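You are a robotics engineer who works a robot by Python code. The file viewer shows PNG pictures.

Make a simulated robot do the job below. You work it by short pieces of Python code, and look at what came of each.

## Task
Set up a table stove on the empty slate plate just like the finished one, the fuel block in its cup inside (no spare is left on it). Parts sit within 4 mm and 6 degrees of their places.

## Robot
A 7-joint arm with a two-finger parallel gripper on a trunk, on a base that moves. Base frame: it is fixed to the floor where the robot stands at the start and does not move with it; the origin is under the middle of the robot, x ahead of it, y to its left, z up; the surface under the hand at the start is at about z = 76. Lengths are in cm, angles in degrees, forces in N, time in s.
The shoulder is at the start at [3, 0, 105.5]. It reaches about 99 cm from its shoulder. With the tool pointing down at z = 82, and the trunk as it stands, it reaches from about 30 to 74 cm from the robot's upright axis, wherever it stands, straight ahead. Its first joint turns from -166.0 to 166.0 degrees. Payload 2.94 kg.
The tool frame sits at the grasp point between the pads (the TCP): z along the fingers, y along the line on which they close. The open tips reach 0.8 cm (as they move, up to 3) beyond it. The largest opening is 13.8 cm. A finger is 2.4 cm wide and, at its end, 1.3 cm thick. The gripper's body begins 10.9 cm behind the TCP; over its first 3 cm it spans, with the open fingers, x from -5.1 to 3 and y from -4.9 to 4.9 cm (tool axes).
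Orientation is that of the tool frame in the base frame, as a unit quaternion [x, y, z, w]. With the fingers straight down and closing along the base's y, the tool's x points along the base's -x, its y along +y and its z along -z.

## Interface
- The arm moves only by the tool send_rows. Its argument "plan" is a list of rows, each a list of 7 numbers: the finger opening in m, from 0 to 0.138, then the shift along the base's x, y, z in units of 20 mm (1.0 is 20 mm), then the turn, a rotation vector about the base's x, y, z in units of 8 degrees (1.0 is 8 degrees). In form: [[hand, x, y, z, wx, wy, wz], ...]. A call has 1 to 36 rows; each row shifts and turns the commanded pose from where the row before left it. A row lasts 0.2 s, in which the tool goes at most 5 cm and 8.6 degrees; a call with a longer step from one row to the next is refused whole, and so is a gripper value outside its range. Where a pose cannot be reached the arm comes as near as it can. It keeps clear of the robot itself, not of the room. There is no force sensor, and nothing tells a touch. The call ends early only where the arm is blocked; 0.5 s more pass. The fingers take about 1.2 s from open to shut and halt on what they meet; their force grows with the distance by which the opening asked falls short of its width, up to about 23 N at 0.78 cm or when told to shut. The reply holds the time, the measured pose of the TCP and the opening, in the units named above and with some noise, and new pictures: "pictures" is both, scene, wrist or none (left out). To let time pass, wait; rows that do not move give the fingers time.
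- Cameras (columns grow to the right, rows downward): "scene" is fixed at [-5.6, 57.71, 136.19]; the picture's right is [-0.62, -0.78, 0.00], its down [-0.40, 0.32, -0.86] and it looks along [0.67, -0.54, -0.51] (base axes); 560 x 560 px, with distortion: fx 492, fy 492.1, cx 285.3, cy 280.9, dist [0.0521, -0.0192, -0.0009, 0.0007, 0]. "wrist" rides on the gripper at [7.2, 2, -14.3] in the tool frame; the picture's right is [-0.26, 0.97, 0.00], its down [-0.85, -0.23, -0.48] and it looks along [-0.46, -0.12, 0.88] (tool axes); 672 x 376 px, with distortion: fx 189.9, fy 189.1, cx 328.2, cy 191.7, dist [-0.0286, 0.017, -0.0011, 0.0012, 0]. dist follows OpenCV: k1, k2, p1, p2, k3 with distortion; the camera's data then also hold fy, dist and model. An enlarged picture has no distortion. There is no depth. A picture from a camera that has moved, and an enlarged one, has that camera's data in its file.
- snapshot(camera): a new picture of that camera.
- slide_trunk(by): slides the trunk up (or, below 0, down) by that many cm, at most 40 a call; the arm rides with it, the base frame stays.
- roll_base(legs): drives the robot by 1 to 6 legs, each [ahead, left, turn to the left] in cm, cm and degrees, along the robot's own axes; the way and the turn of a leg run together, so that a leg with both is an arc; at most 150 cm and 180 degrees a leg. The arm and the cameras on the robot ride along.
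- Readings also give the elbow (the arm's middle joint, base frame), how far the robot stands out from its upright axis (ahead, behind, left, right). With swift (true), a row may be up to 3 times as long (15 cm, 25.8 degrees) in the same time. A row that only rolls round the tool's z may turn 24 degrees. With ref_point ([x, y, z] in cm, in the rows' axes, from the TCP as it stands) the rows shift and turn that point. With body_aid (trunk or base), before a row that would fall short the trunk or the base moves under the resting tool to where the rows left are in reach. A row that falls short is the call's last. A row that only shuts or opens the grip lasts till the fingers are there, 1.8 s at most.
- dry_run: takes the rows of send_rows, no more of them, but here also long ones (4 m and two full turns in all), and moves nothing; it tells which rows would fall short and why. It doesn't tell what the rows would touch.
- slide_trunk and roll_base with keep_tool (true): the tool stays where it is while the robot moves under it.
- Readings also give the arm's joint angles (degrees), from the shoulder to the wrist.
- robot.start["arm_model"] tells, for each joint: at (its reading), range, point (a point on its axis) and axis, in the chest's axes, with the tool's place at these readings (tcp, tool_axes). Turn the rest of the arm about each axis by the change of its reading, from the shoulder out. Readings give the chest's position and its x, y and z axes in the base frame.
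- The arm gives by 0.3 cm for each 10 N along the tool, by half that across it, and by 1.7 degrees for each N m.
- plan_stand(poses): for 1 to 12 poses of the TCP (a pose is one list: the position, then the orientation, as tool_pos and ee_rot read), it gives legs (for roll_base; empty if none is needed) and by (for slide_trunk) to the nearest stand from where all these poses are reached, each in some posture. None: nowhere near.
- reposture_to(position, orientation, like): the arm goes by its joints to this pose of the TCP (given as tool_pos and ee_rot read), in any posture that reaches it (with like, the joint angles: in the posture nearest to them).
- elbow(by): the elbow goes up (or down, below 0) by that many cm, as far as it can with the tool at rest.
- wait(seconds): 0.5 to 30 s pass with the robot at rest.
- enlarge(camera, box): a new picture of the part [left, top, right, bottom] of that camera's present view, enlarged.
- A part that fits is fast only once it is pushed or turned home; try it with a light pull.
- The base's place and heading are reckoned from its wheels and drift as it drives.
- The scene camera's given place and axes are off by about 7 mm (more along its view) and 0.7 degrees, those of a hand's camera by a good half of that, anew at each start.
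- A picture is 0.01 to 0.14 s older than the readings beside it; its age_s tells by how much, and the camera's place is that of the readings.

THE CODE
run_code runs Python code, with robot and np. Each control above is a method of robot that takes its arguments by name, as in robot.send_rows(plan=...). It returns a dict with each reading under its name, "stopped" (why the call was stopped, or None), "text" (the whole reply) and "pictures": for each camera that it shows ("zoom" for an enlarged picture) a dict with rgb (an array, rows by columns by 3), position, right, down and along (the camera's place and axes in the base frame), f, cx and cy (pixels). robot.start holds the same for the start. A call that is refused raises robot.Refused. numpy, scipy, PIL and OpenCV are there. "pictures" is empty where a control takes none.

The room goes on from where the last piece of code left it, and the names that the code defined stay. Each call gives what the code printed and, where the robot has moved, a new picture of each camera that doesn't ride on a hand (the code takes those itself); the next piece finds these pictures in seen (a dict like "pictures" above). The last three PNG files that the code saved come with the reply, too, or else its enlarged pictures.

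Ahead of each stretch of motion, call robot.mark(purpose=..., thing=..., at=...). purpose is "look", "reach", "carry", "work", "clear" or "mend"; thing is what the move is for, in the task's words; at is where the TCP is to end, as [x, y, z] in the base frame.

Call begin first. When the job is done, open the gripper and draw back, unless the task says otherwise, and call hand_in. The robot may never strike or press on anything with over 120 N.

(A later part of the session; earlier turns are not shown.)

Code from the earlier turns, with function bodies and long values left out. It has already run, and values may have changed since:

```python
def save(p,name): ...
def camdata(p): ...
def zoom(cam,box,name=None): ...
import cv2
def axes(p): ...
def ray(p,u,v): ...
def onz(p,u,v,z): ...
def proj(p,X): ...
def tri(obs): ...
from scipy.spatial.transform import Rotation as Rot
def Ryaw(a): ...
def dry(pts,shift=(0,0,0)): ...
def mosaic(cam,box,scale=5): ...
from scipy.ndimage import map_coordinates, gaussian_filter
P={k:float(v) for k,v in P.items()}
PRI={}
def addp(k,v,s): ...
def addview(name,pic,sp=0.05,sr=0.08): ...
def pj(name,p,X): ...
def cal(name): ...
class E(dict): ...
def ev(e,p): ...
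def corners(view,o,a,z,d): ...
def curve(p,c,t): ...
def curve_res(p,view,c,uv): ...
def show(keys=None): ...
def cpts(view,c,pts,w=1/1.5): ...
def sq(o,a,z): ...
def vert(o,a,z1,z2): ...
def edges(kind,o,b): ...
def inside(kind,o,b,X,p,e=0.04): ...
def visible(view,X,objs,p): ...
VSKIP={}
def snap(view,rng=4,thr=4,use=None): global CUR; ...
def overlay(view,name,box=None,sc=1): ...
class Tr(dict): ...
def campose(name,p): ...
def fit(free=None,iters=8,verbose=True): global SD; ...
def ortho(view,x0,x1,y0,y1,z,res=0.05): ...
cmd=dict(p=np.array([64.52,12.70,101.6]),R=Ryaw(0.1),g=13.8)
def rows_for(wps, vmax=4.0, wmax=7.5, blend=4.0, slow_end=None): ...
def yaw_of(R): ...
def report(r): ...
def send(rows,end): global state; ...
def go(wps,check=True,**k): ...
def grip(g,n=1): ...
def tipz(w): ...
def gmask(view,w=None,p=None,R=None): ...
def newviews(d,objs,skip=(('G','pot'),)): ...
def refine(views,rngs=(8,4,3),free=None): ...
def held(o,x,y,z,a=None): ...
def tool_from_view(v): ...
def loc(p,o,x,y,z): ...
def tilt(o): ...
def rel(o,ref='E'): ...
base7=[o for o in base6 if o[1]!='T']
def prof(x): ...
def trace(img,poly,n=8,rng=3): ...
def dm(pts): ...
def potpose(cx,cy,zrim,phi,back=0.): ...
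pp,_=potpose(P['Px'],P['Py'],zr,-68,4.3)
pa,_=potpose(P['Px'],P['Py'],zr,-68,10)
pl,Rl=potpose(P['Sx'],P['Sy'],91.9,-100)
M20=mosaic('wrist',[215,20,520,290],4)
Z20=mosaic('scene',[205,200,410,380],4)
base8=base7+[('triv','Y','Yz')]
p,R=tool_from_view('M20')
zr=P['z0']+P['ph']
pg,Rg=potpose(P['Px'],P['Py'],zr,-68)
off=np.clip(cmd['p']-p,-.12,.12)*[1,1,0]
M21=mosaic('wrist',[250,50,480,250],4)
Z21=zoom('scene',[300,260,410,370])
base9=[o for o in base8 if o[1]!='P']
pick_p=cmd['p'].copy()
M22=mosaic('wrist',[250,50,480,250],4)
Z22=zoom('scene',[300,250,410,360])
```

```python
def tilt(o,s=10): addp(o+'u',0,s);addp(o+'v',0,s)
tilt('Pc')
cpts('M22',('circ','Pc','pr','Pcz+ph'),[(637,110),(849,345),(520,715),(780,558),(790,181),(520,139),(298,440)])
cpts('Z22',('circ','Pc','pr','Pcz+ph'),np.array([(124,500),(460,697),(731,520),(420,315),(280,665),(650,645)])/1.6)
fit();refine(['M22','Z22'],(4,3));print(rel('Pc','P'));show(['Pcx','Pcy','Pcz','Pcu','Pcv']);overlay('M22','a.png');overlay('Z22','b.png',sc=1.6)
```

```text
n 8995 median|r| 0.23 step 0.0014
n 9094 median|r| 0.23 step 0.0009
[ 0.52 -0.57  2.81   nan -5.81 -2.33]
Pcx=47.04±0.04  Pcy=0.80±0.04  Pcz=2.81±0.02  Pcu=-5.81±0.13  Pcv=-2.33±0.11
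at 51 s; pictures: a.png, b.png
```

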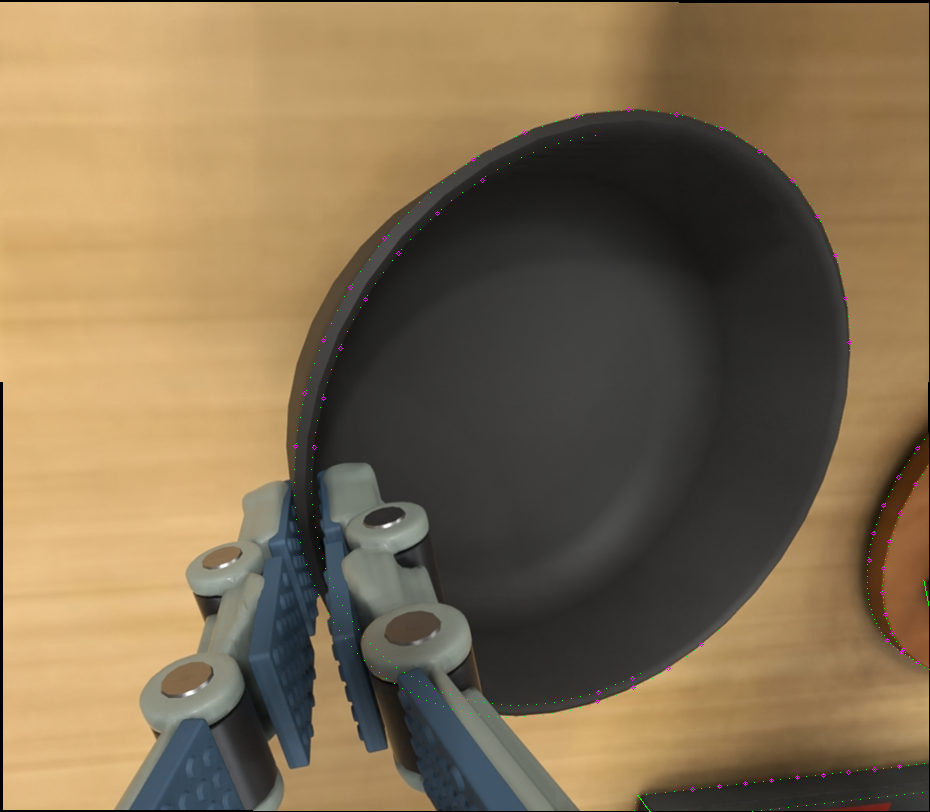

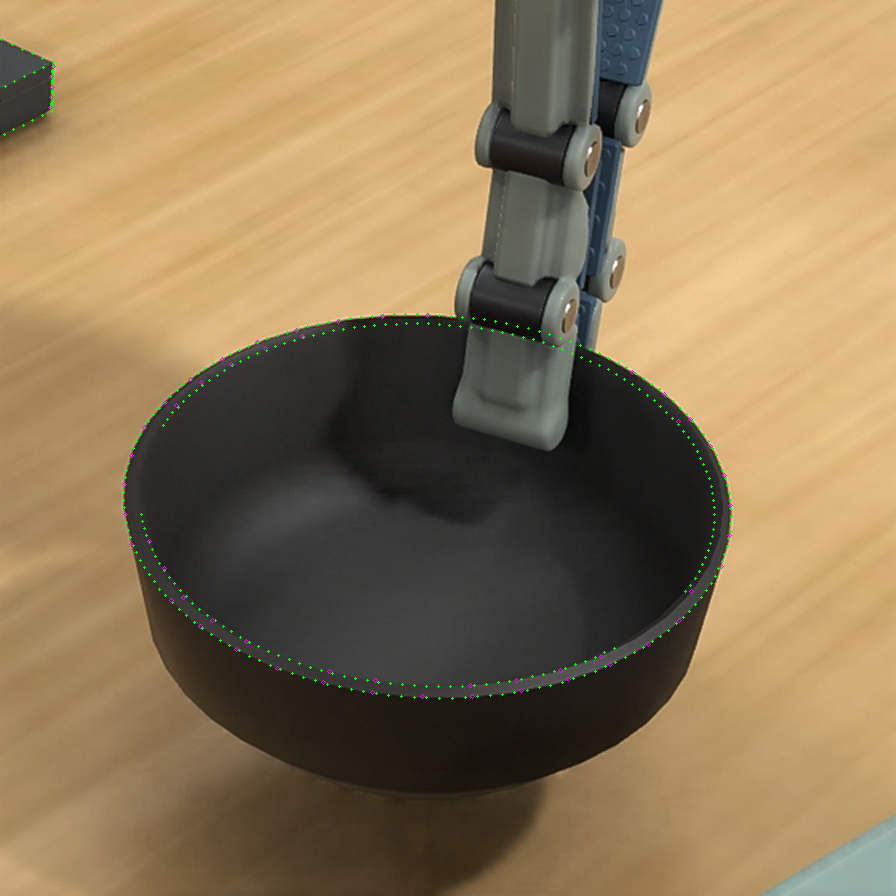

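```python
def level_target(o,dest,dyaw):
    Ro=Rot.from_rotvec([P[o+'u'],P[o+'v'],0],degrees=True);c=np.array([P[o+'x'],P[o+'y'],P['z0']+P[o+'z']])
    dR=Rot.from_euler('z',dyaw,degrees=True)*Ro.inv()
    return np.array(dest)+dR.apply(cmd['p']-c),dR*cmd['R']
seat=P['gb']+P['lh']-P['lt']-P['ph'];print('seat',seat,'ring top',P['Xz']+P['th'])
ph_,Rh=level_target('Pc',[P['Xx'],P['Xy'],P['z0']+seat+1.7],-32)
Rmid=Rot.from_rotvec((Rh*cmd['R'].inv()).as_rotvec()*0.35)*cmd['R']
print(ph_)
r=go([((57,-6.5,97),Rmid,0),(ph_+[0,0,4],Rh,0),(ph_,Rh,0)],vmax=3,blend=5)
M23=mosaic('wrist',[215,20,500,290],4);Z23=zoom('scene',[205,160,325,280])
held('Pd',P['Xx'],P['Xy'],seat+1.7);tilt('Pd')
base10=[o for o in base9 if o[1]!='Y']+[('triv','X','Xz')]
newviews(dict(M23=M23,Z23=Z23),base10+[('pot','Pd','Pdz')]);overlay('M23','a.png');overlay('Z23','b.png',sc=2)
```

```text
seat 10.25452311893021 ring top 10.8754354227536
[ 83.86 -11.04  93.98]
t 55.1 stopped None pos [83.92, -11.11, 93.76] err [ 0.06 -0.07 -0.22] rot err [-0.14  0.07 -0.06] open 0.67 joints [15.4, 51.9, -7.8, 51.8, 20.9, 80.0, -14.5] chest [18.02, 2.98, 105.47]
at 55 s; pictures: scene, a.png, b.png
```

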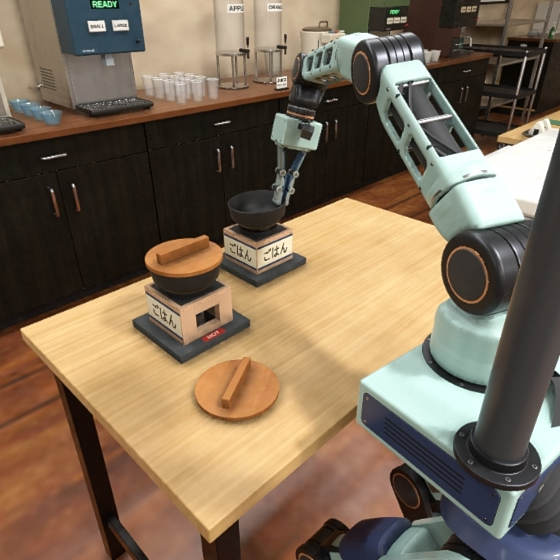

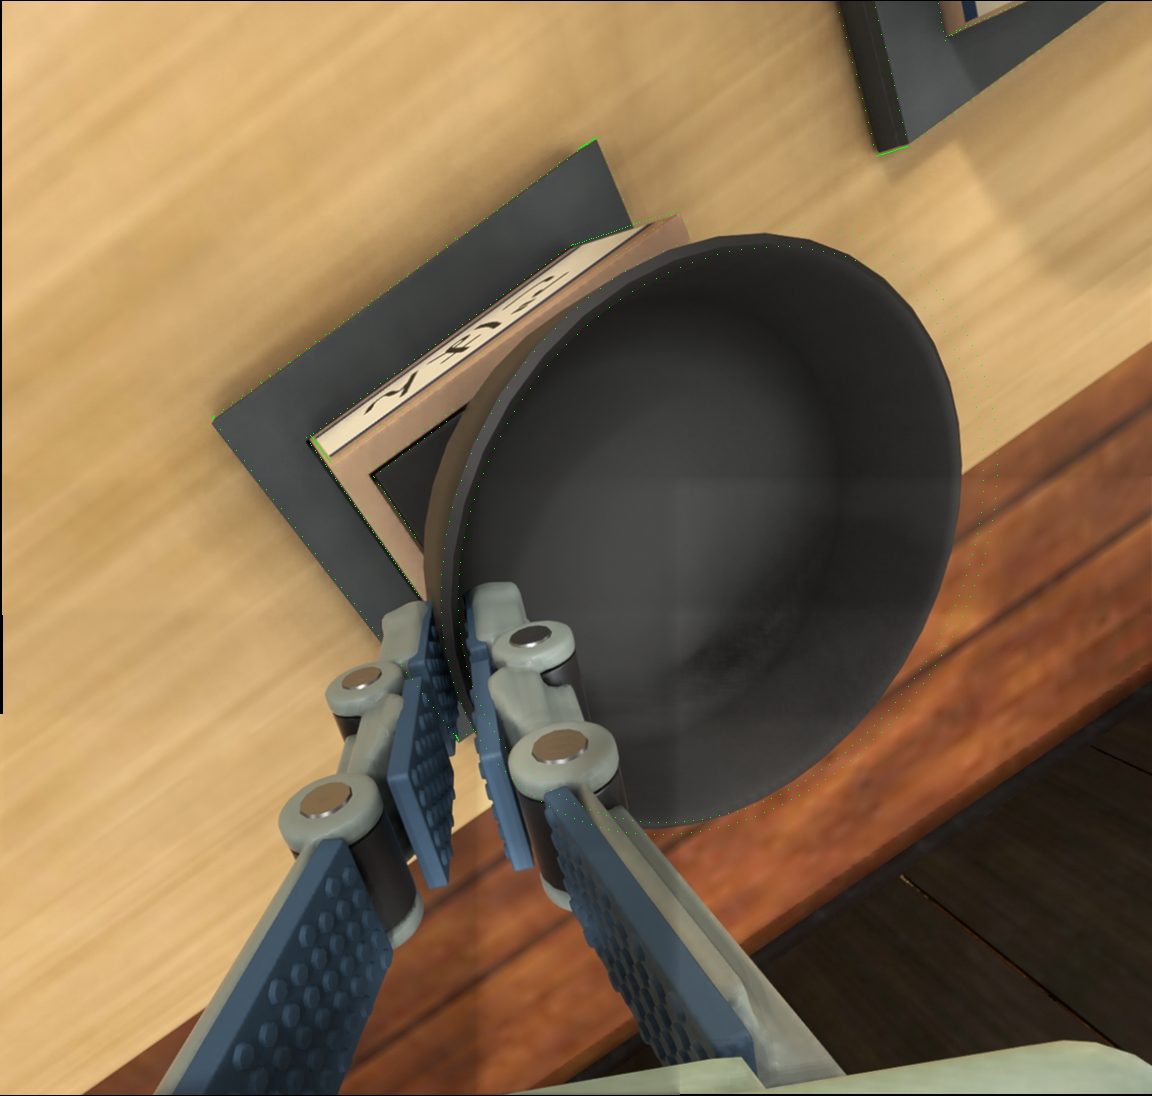

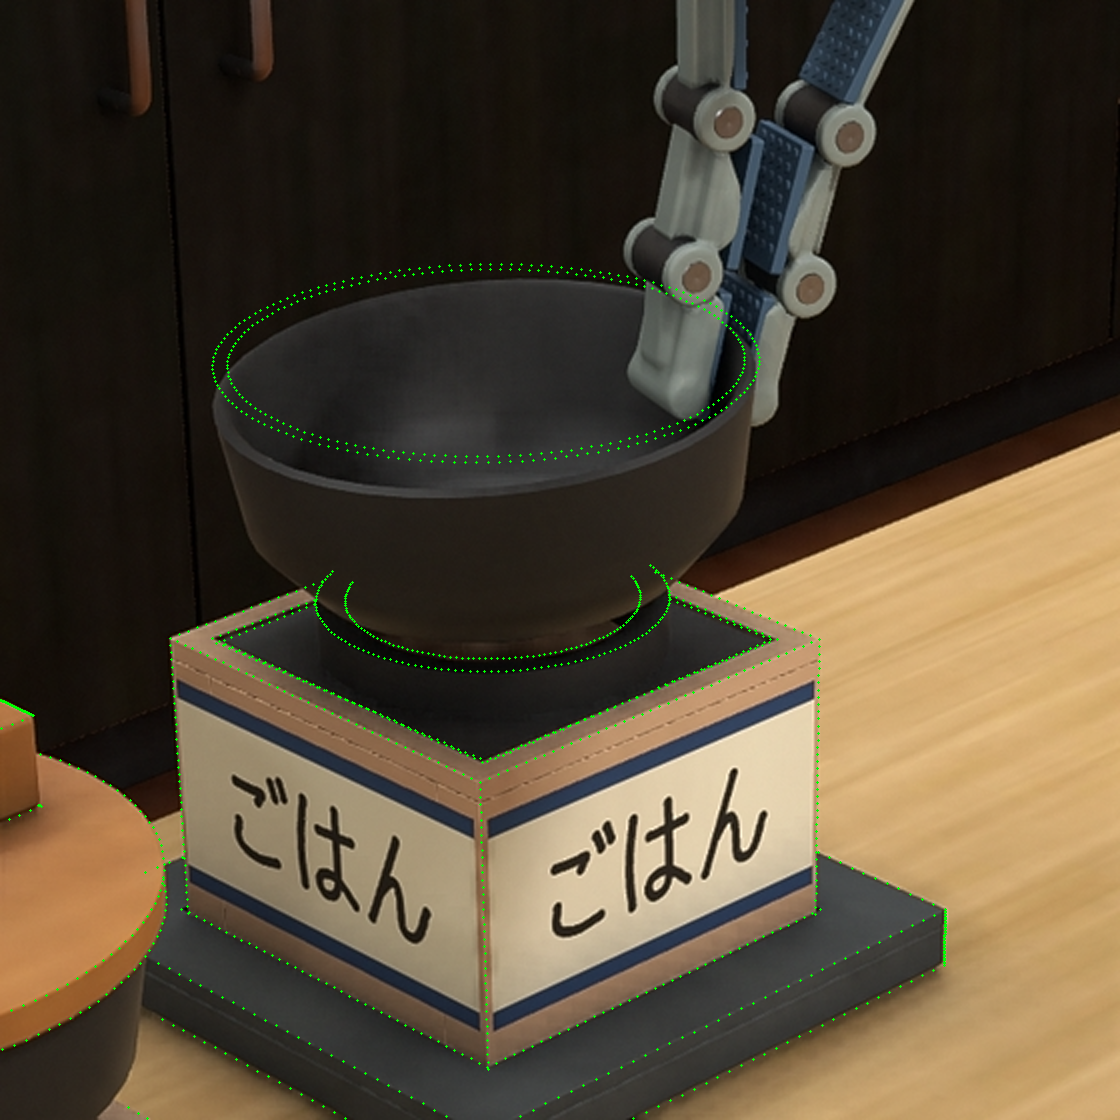

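```python
cpts('M23',('circ','Pd','pr','Pdz+ph'),[(765,233),(961,465),(660,828),(885,693),(900,289),(640,263),(441,560)])
cpts('Z23',('circ','Pd','pr','Pdz+ph'),np.array([(214,410),(430,497),(520,279),(300,477),(650,456),(330,308)])/2)
fit();refine(['M23','Z23'],(4,3));print(rel('Pd','X'));show(['Pdx','Pdy','Pdz','Pdu','Pdv']);overlay('M23','a.png',(400,200,1000,850));overlay('Z23','b.png',(80,120,440,400),3)
Zn=zoom('scene',[205,160,325,280])
a,b=[cv2.cvtColor(z['rgb'],cv2.COLOR_RGB2GRAY).astype(np.float32)[120:300,90:300] for z in(Z23,Zn)]
print('shift',cv2.phaseCorrelate(a,b),np.abs(gaussian_filter(a-b,1.5)).max())
```

```text
n 9107 median|r| 0.23 step 0.0122
n 9488 median|r| 0.24 step 0.0019
[-0.04 -0.28 11.35   nan -3.74  0.32]
Pdx=84.91±0.04  Pdy=-4.65±0.05  Pdz=11.35±0.02  Pdu=-3.74±0.14  Pdv=0.32±0.12
shift ((0.017296616212206573, 0.020371521966353612), 0.9817514416612225) 1.1752396
at 55 s; pictures: a.png, b.png
```

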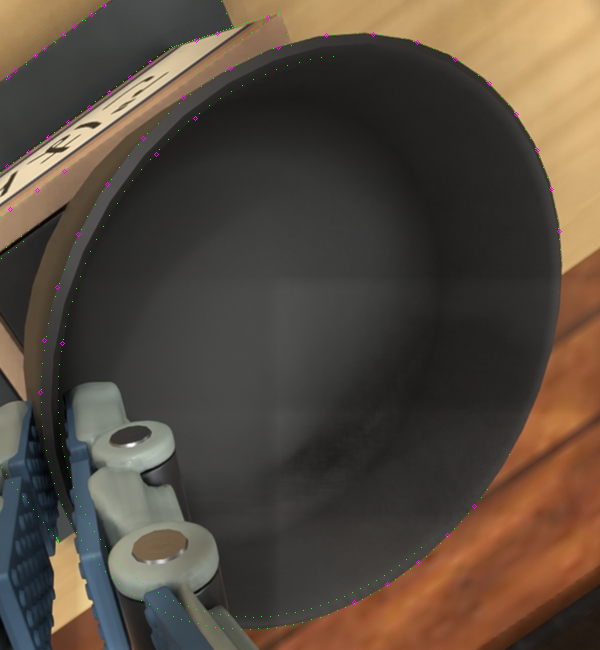

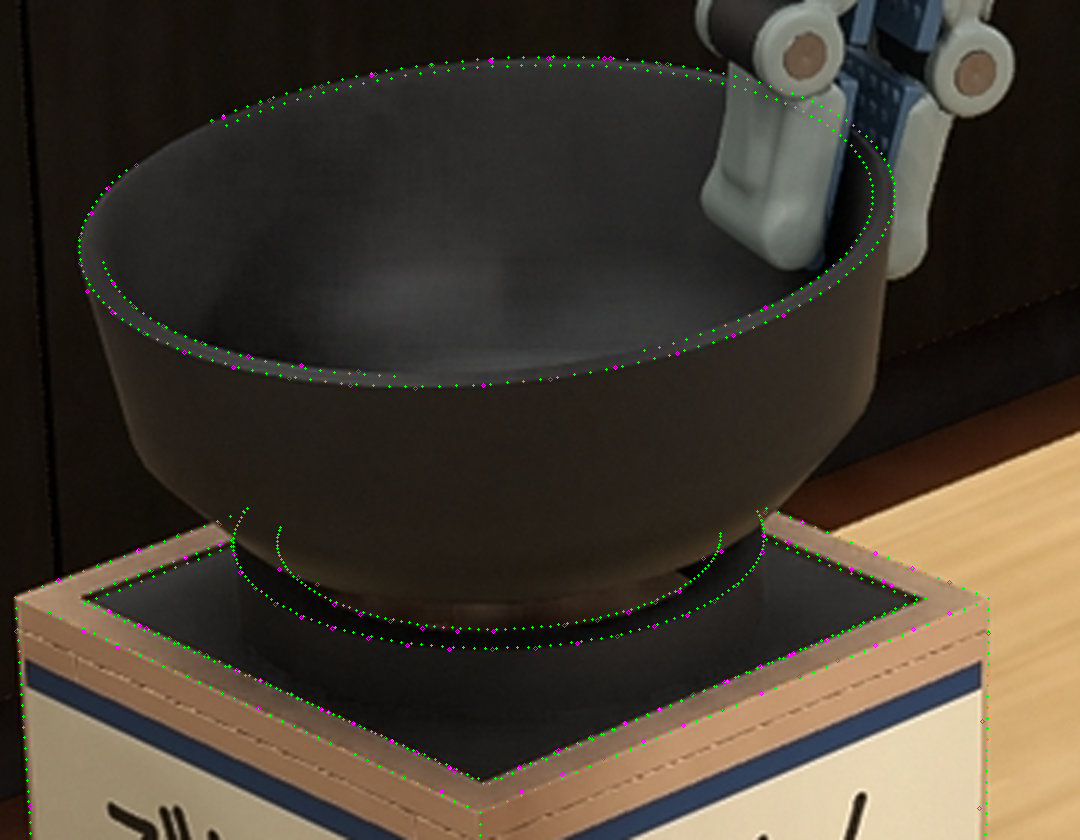

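```python
robot.mark(purpose='carry',thing='pot',at=[83.9,-11.2,92.2])
p1,R1=level_target('Pd',[P['Xx']+0.02,P['Xy']+0.03,P['z0']+11.25],0)
p2=p1-[0,0,11.25-seat+0.08];print(cmd['p'],p1,p2)
r=go([(p1,R1,0),(p2,R1,0)],vmax=0.7,wmax=3,blend=0.12)
M24=mosaic('wrist',[250,40,480,250],4);Z24=zoom('scene',[205,160,325,280])
held('Pe',P['Xx'],P['Xy'],seat);tilt('Pe')
newviews(dict(M24=M24,Z24=Z24),base10+[('pot','Pe','Pez')]);overlay('M24','a.png');overlay('Z24','b.png',(80,120,440,400),3)
```

```text
[ 83.86 -11.04  93.98] [ 83.88 -11.14  93.45] [ 83.88 -11.14  92.37]
t 56.5 stopped None pos [83.9, -11.27, 92.26] err [ 0.02 -0.13 -0.11] rot err [ 0.04 -0.09  0.03] open 0.71 joints [17.9, 53.8, -5.9, 51.6, 23.4, 80.0, -16.7] chest [18.02, 2.98, 105.47]
at 57 s; pictures: scene, a.png, b.png
```

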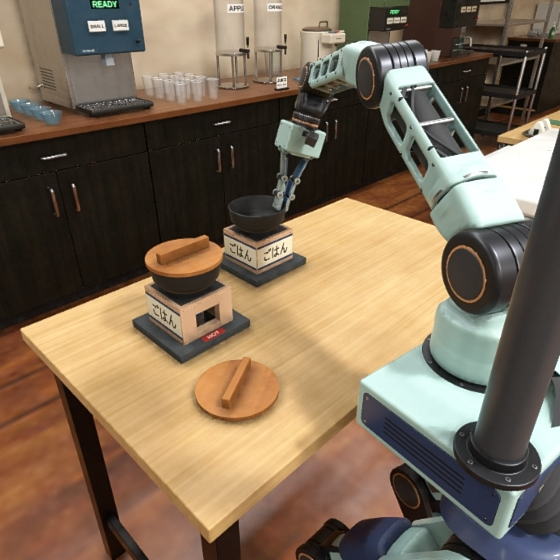

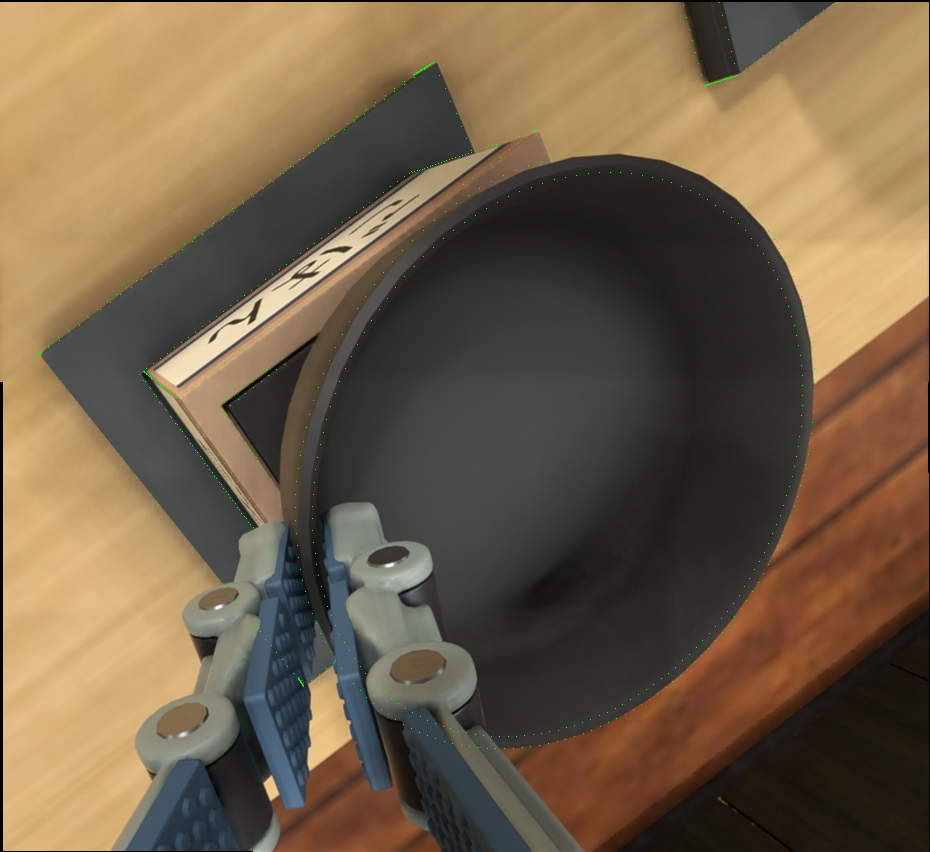

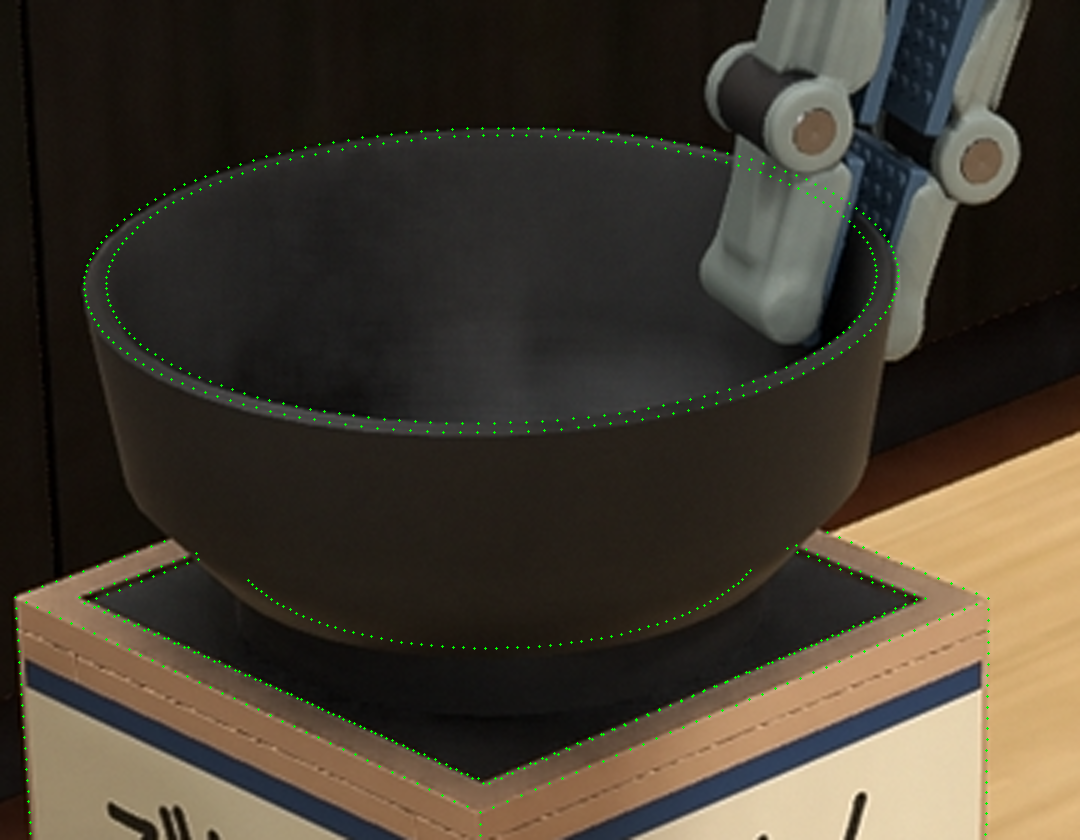

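```python
refine(['M24','Z24'],(4,3));print('pot vs plate',rel('Pe','X'),'seat',seat);show(['Ga','Fa','Ea','La','Gx','Fx','Gy','Fy'])
robot.mark(purpose='clear',thing='pot',at=[83.6,-13,98])
r=grip(2.8)
zt=cmd['R'].apply([0,0,1]);YL=P['La']-90
out=cmd['p']-zt*6.5+[0,0.4,0]
robot.mark(purpose='reach',thing='lid',at=[P['Lx'],P['Ly'],80.7])
r=go([(out,cmd['R'],2.8),((66,5,98),-32,4),((P['Lx'],P['Ly'],91),YL,4),((P['Lx'],P['Ly'],84),YL,4)],blend=3)
M25=mosaic('wrist',[190,30,470,290],4);Z25=mosaic('scene',[130,180,330,430],4)
held('Pf',P['Xx'],P['Xy'],seat)
base11=base10+[('pot','Pf','Pfz')]
newviews(dict(M25=M25,Z25=Z25),base11);overlay('M25','a.png');overlay('Z25','b.png')
```

```text
n 9825 median|r| 0.24 step 0.0035
pot vs plate [ 0.01 -0.04 10.23   nan -0.38 -0.02] seat 10.25452311893021
Ga=7.89±0.18  Fa=7.18±0.06  Ea=7.16±0.05  La=37.32±0.12  Gx=71.37±0.04  Fx=71.33±0.04  Gy=22.16±0.04  Fy=22.25±0.04
t 57.5 stopped None pos [83.76, -11.12, 92.48] err [-0.12  0.02  0.11] rot err [ 0.04 -0.09  0.03] open 2.74 joints [17.9, 53.7, -5.9, 51.7, 23.4, 79.9, -16.7] chest [17.96, 2.99, 105.47]
t 61.5 stopped None pos [49.5, 25.24, 84.0] err [-0.09 -0.13  0.  ] rot err [-0.05 -0.1   0.22] open 4.04 joints [-39.3, 17.9, -1.7, 129.1, 0.8, 33.0, 89.6] chest [17.95, 2.98, 105.47]
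at 61 s; pictures: scene, a.png, b.png
```

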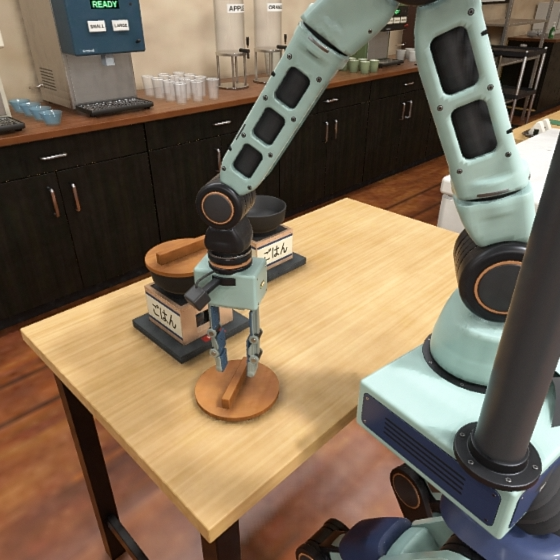

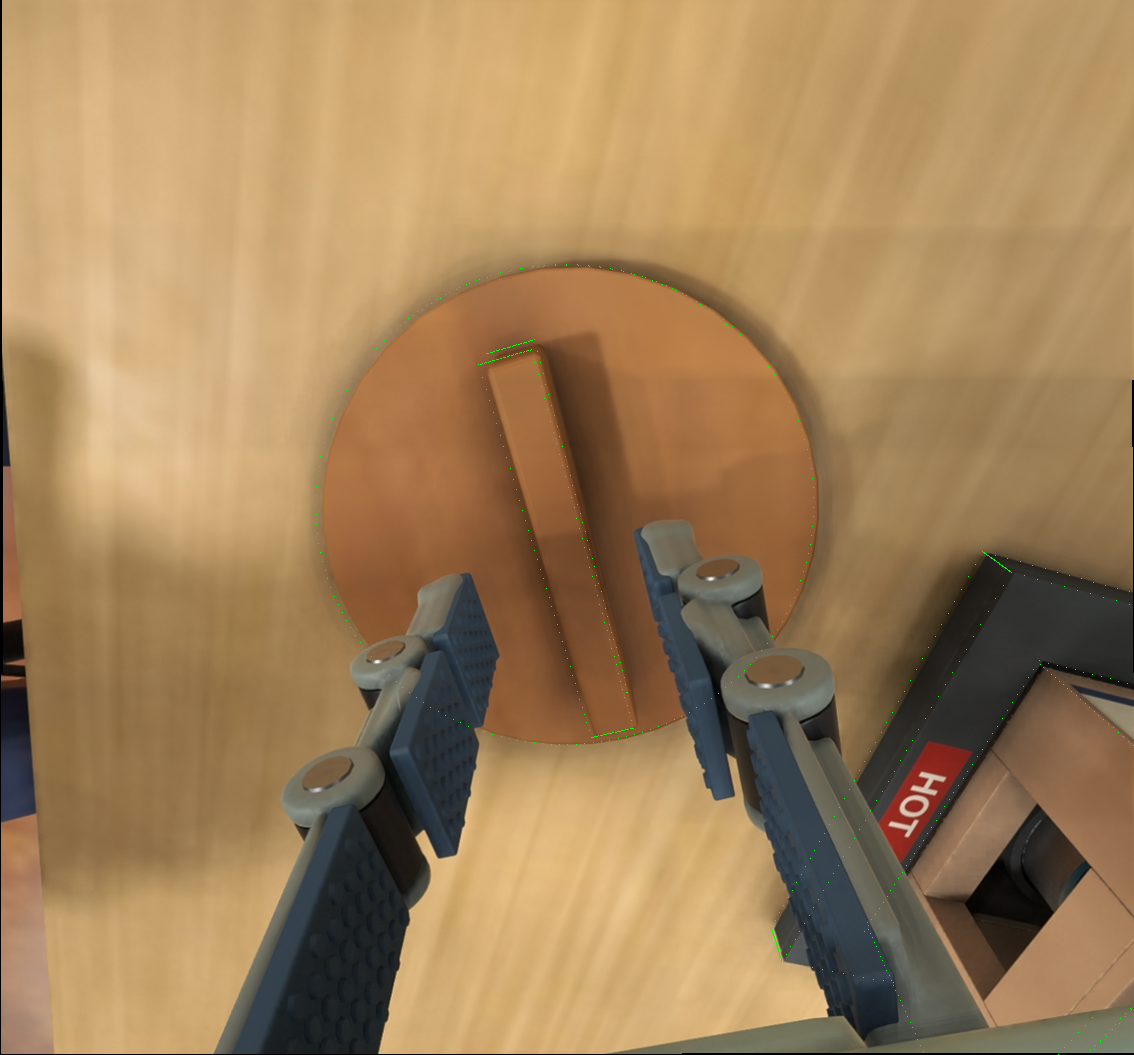

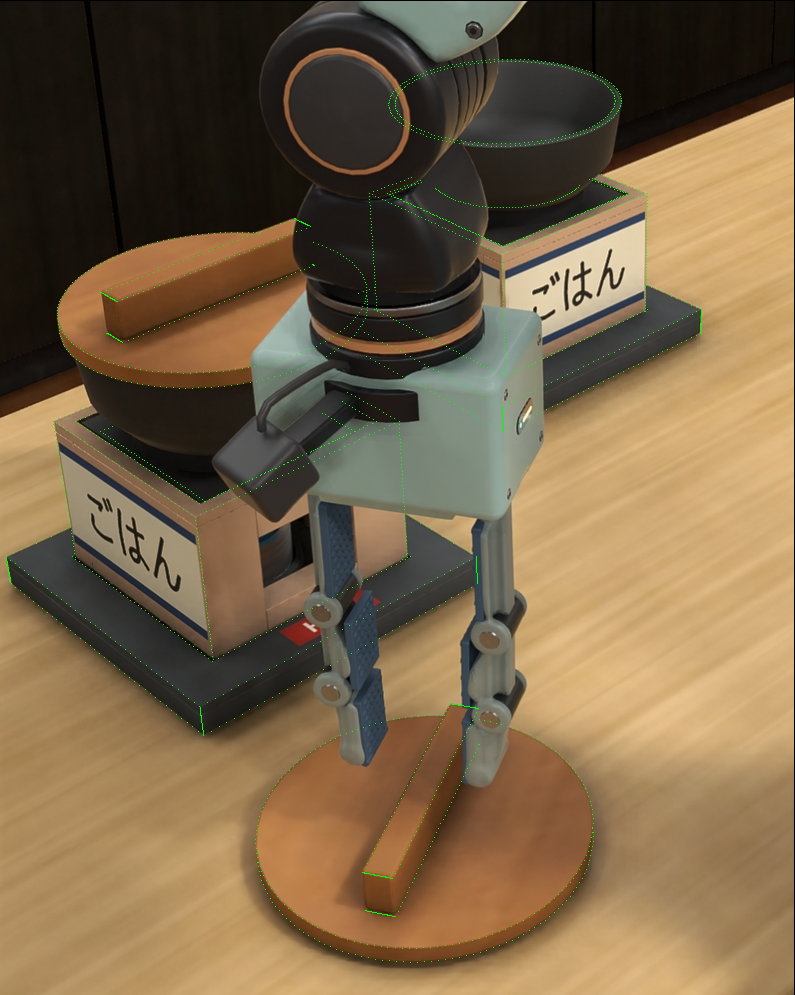

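```python
VSKIP['Z25']=['G','F','Pf','X','S','E','J','O']
refine(['M25','Z25'],(7,4,3));show(['Lx','Ly','La','lh','hh','hw','z0','wp0','wp1','wp2'])
p,R=tool_from_view('M25');print(p-cmd['p'],yaw_of(R)-yaw_of(cmd['R']))
off=np.clip(cmd['p']-p,-.15,.15)*[1,1,0]
YL=P['La']-90-0.15
r=go([(np.array([P['Lx'],P['Ly'],P['z0']+P['lh']+0.35+2.98])+off,YL,4)],vmax=2)
r=grip(0.4)
M26=zoom('wrist',[180,70,500,250],'a.png');Z26=zoom('scene',[185,320,295,430],'b.png')
```

```text
n 10041 median|r| 0.25 step 0.0013
Lx=49.63±0.03  Ly=25.34±0.03  La=37.24±0.09  lh=1.09±0.01  hh=2.08±0.01  hw=0.65±0.00  z0=76.09±0.12  wp0=-0.08±0.03  wp1=-0.09±0.06  wp2=-0.06±0.11
[-0.2  -0.03  0.04] 0.1091637550547162
t 62.6 stopped None pos [49.62, 25.45, 80.52] err [-0.16  0.08  0.02] rot err [-0.05 -0.1   0.55] open 4.04 joints [-39.0, 23.1, -1.6, 129.5, 1.2, 27.4, 89.1] chest [17.96, 2.99, 105.47]
t 63.4 stopped None pos [49.61, 25.45, 80.51] err [-0.17  0.08  0.01] rot err [-0.15 -0.05  0.19] open 1.4 joints [-39.1, 23.1, -1.6, 129.6, 1.3, 27.3, 89.4] chest [17.96, 2.99, 105.47]
at 63 s; pictures: scene, a.png, b.png
```

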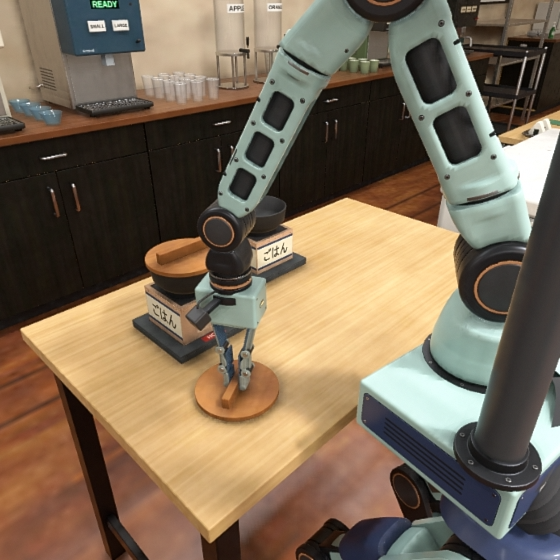

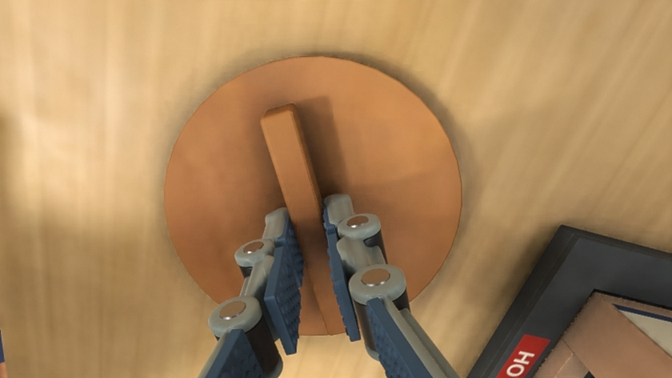

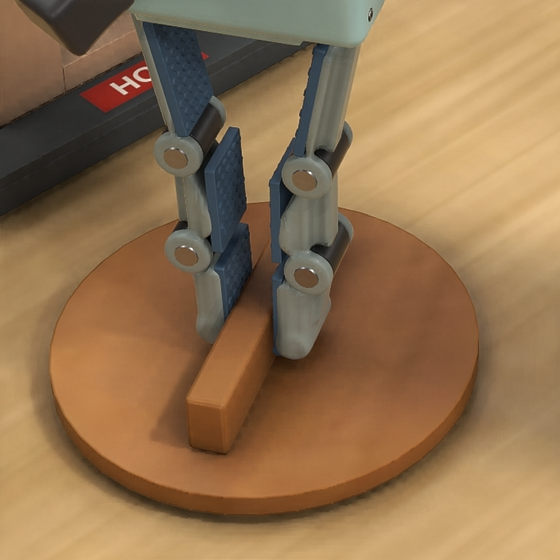

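```python
zl=cmd['p'][2]+P['gb'];YF=YL-(P['La']-P['Ea']-0.3)
robot.mark(purpose='carry',thing='lid',at=[84.95,-4.4,float(zl)])
r=go([((49.8,24.5,91),YL,0.4),((62,4,100),YL-15,0.4),((84.98,-4.42,101),YF,0.4),((84.98,-4.42,zl+1.5),YF,0.4)],blend=4,vmax=3.8)
M27=mosaic('wrist',[190,30,470,290],4);Z27=zoom('scene',[200,150,320,270])
held('Lb',P['Xx'],P['Xy'],P['gb']+1.5,P['Ea']);tilt('Lb',3)
base12=[o for o in base11 if o[1]!='L']
newviews(dict(M27=M27,Z27=Z27),base12+[('lid','Lb','Lbz')]);overlay('M27','a.png');overlay('Z27','b.png',sc=2)
```

```text
t 67.6 stopped None pos [85.04, -4.55, 97.43] err [ 0.06 -0.13  0.02] rot err [ 0.01 -0.16  0.27] open 1.4 joints [-1.9, 50.0, -20.4, 50.1, 15.6, 82.0, 68.8] chest [17.98, 2.99, 105.48]
at 68 s; pictures: scene, a.png, b.png
```

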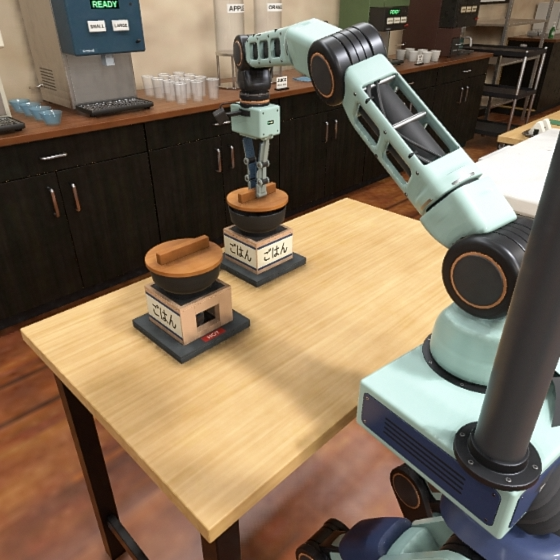

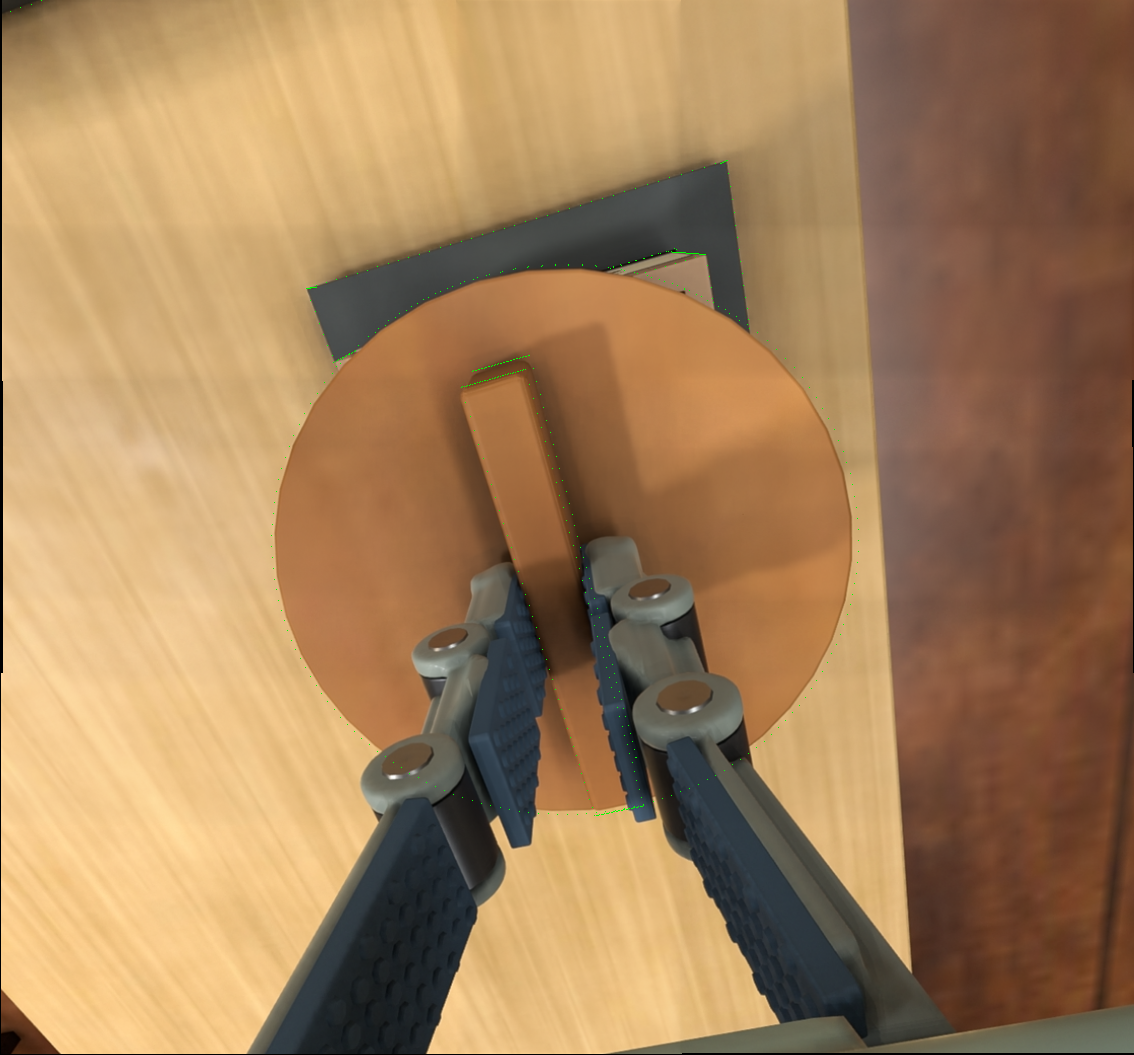

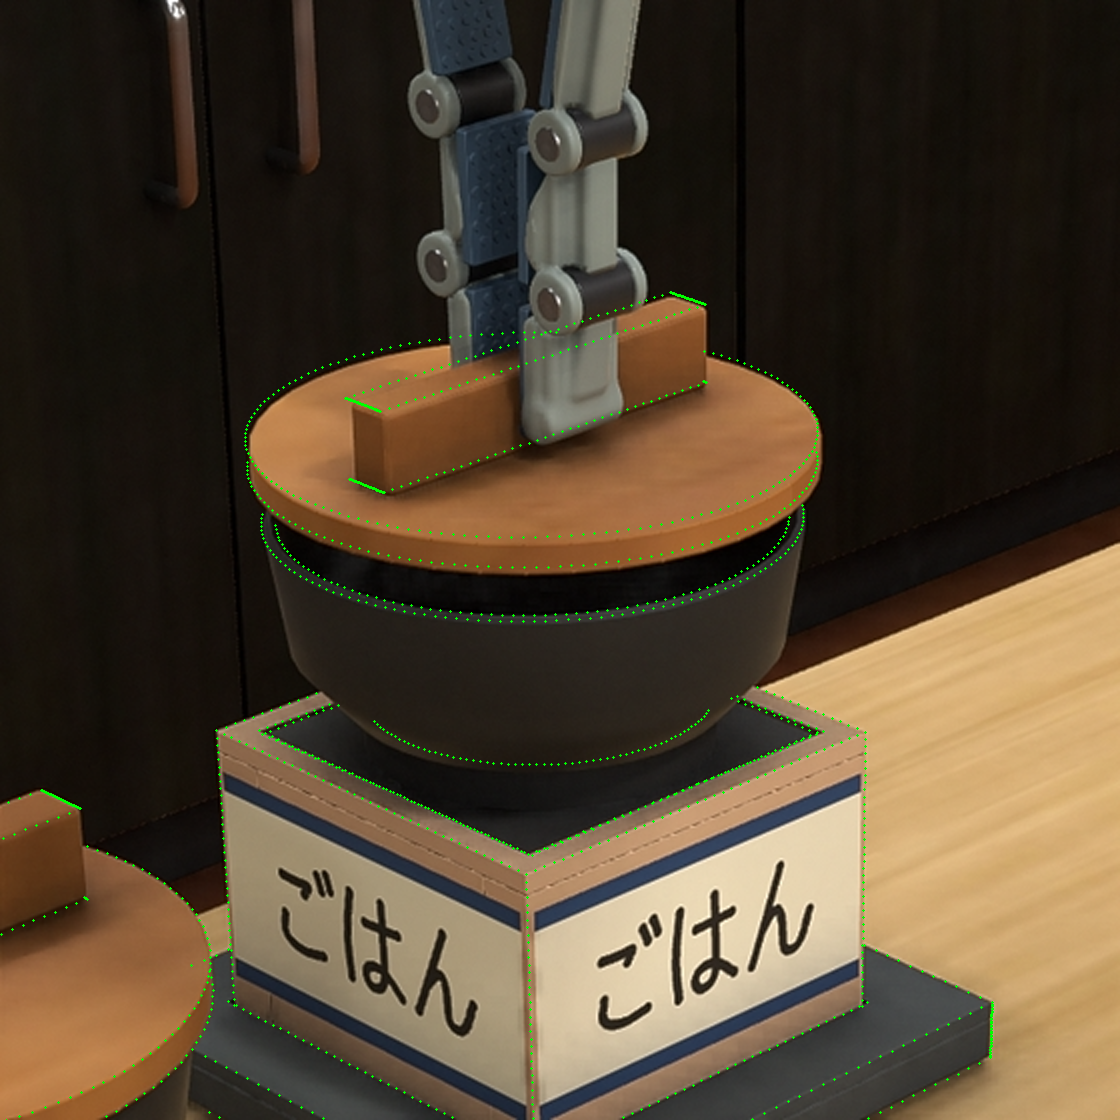

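```python
PRI['Pfz']=(seat,0.03)
P['Lbz']-=0.15
refine(['M27','Z27'],(7,5,3,3));print('lid vs plate',rel('Lb','X'),'lid yaw - slate',P['Lba']-P['Ea'],'pot vs plate',rel('Pf','X'),'model lid z',P['gb'],'model yaw',P['Ga']-P['Fa'])
overlay('M27','a.png',(250,130,900,850));overlay('Z27','b.png',(100,130,450,400),3)
```

```text
n 10439 median|r| 0.25 step 0.0017
n 10438 median|r| 0.25 step 0.0009
lid vs plate [-0.05 -0.07 16.75 -0.24 -0.02 -0.12] lid yaw - slate 0.4682197575765663 pot vs plate [-0.04 -0.02 10.26   nan  0.    0.  ] model lid z 15.410694728695084 model yaw 0.7119242675060695
at 68 s; pictures: a.png, b.png
```

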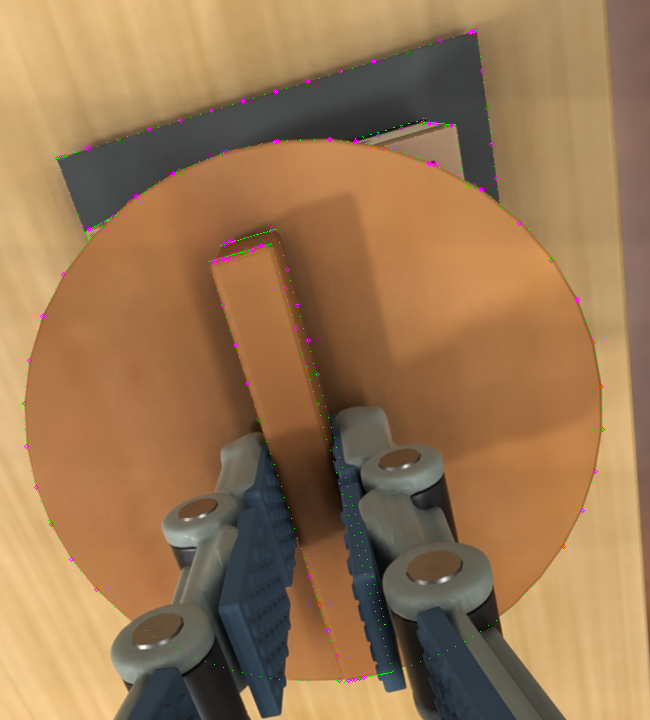

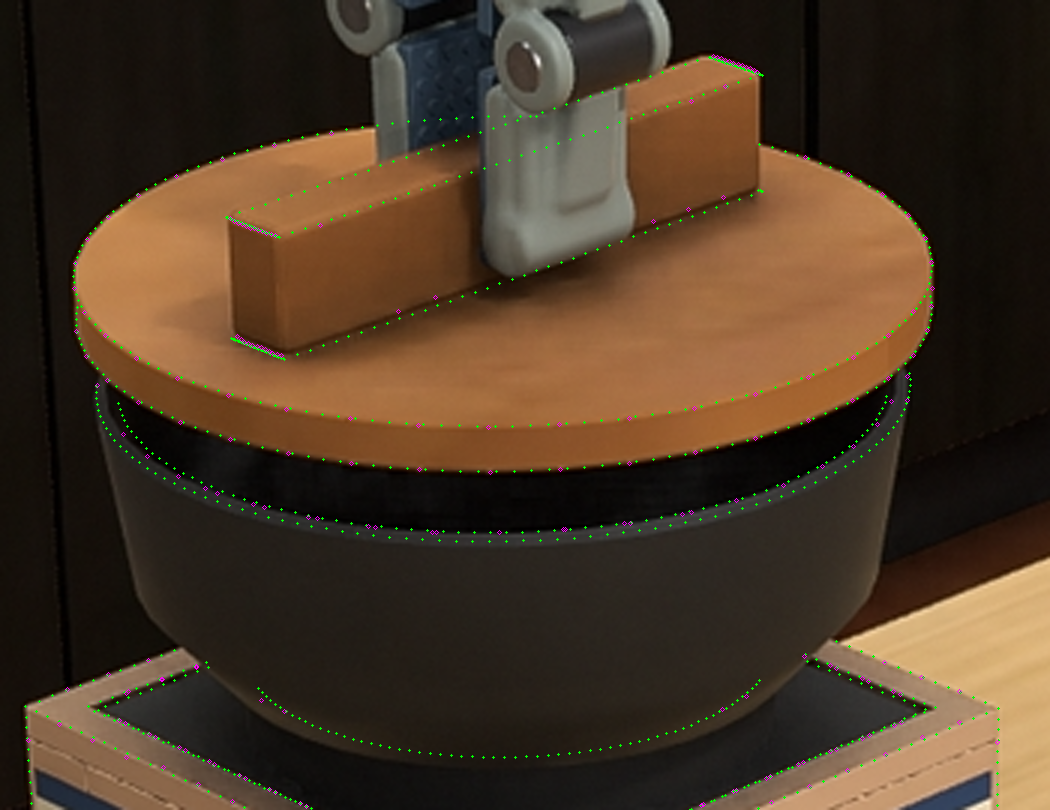

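```python
r=go([(cmd['p']+[0.04,0.07,-0.3],YF,0.4),(cmd['p']+[0.04,0.07,-1.45],YF,0.4)],vmax=0.6,blend=0.1)
M28=mosaic('wrist',[240,50,430,240],4);Z28=zoom('scene',[200,150,320,270])
held('Lc',P['Xx'],P['Xy'],P['gb'],P['Ea']+.4);tilt('Lc',3)
newviews(dict(M28=M28,Z28=Z28),base12+[('lid','Lc','Lcz')]);refine(['M28','Z28'],(5,3,3))
print('lid vs plate',rel('Lc','X'),'vs slate',rel('Lc','E'),'model z',P['gb']);overlay('Z28','b.png',(100,130,450,400),3)
```

```text
t 68.8 stopped None pos [85.06, -4.28, 96.08] err [0.04 0.07 0.12] rot err [ 0.01 -0.16  0.27] open 1.4 joints [-2.2, 50.3, -20.3, 51.8, 15.6, 80.0, 68.7] chest [17.96, 2.99, 105.48]
n 10778 median|r| 0.25 step 0.0074
n 10783 median|r| 0.25 step 0.0143
lid vs plate [ 0.03  0.02 15.42  1.4  -0.06 -0.4 ] vs slate [-0.02  0.08 15.42  2.04 -0.06 -0.4 ] model z 15.414946637860874
at 69 s; pictures: scene, b.png
```

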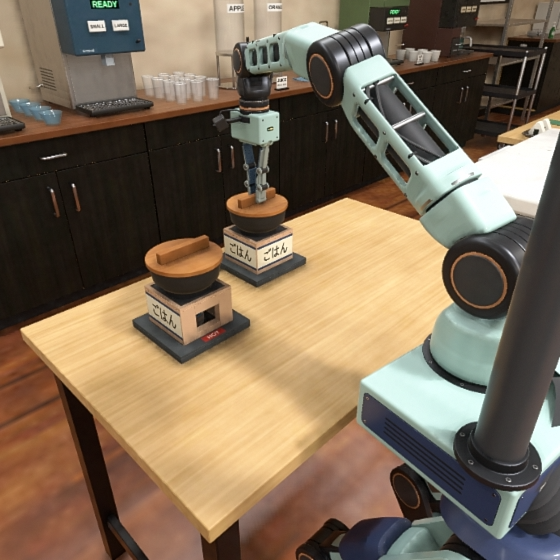

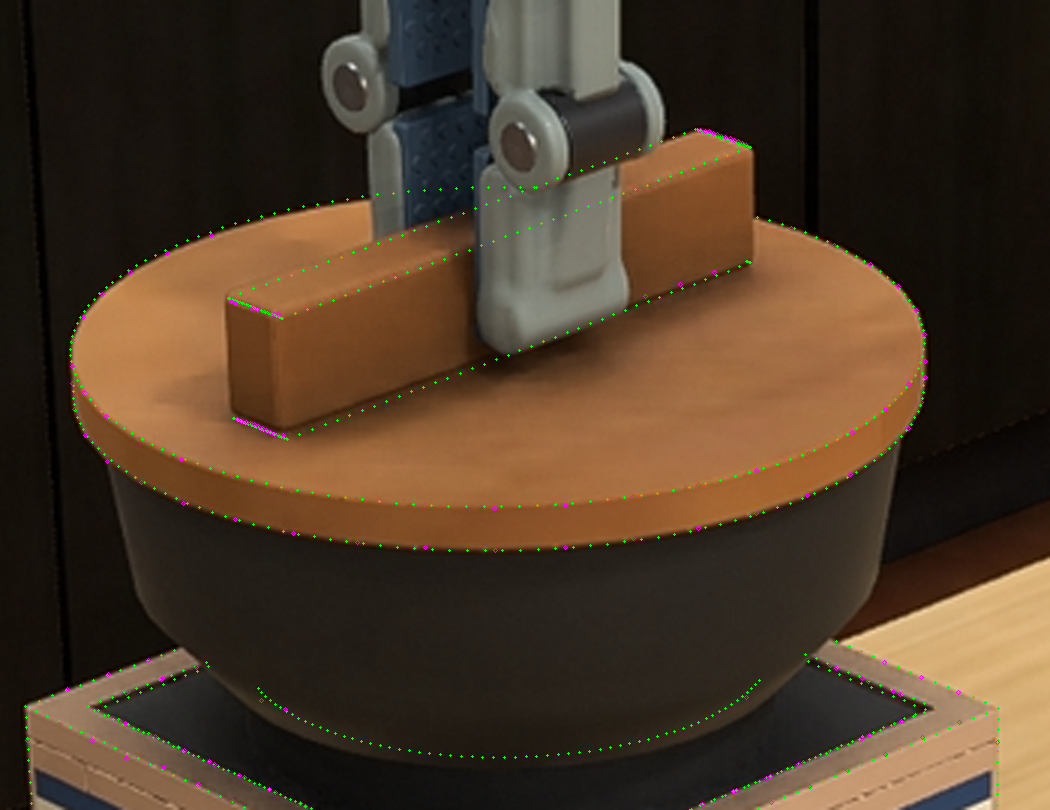

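```python
robot.mark(purpose='clear',thing='lid',at=[69,-6,106])
r=grip(4.5)
r=go([((84.6,-4.35,103),YF,5),((69,-6,106),YF,10)],blend=3)
M29=mosaic('wrist',[330,40,660,330],3);Z29=mosaic('scene',[125,175,320,375],5)
held('Ld',P['Xx'],P['Xy'],P['gb'],P['Ea']+.4)
newviews(dict(M29=M29,Z29=Z29),base12+[('lid','Ld','Ldz')]);save(Z29,'a.png');overlay('Z29','b.png');save(M29,'c.png')
```

```text
t 69.5 stopped None pos [85.06, -4.28, 96.09] err [0.04 0.07 0.13] rot err [ 0.01 -0.16  0.27] open 4.53 joints [-2.2, 50.3, -20.3, 51.8, 15.6, 80.0, 68.7] chest [17.96, 2.99, 105.48]
t 71.6 stopped None pos [68.94, -5.8, 106.0] err [-0.06  0.2   0.  ] rot err [-0.08 -0.09  0.44] open 9.95 joints [-7.7, 18.7, -23.8, 87.2, 7.6, 75.6, 65.6] chest [17.97, 2.99, 105.48]
at 72 s; pictures: scene, a.png, b.png, c.png
```

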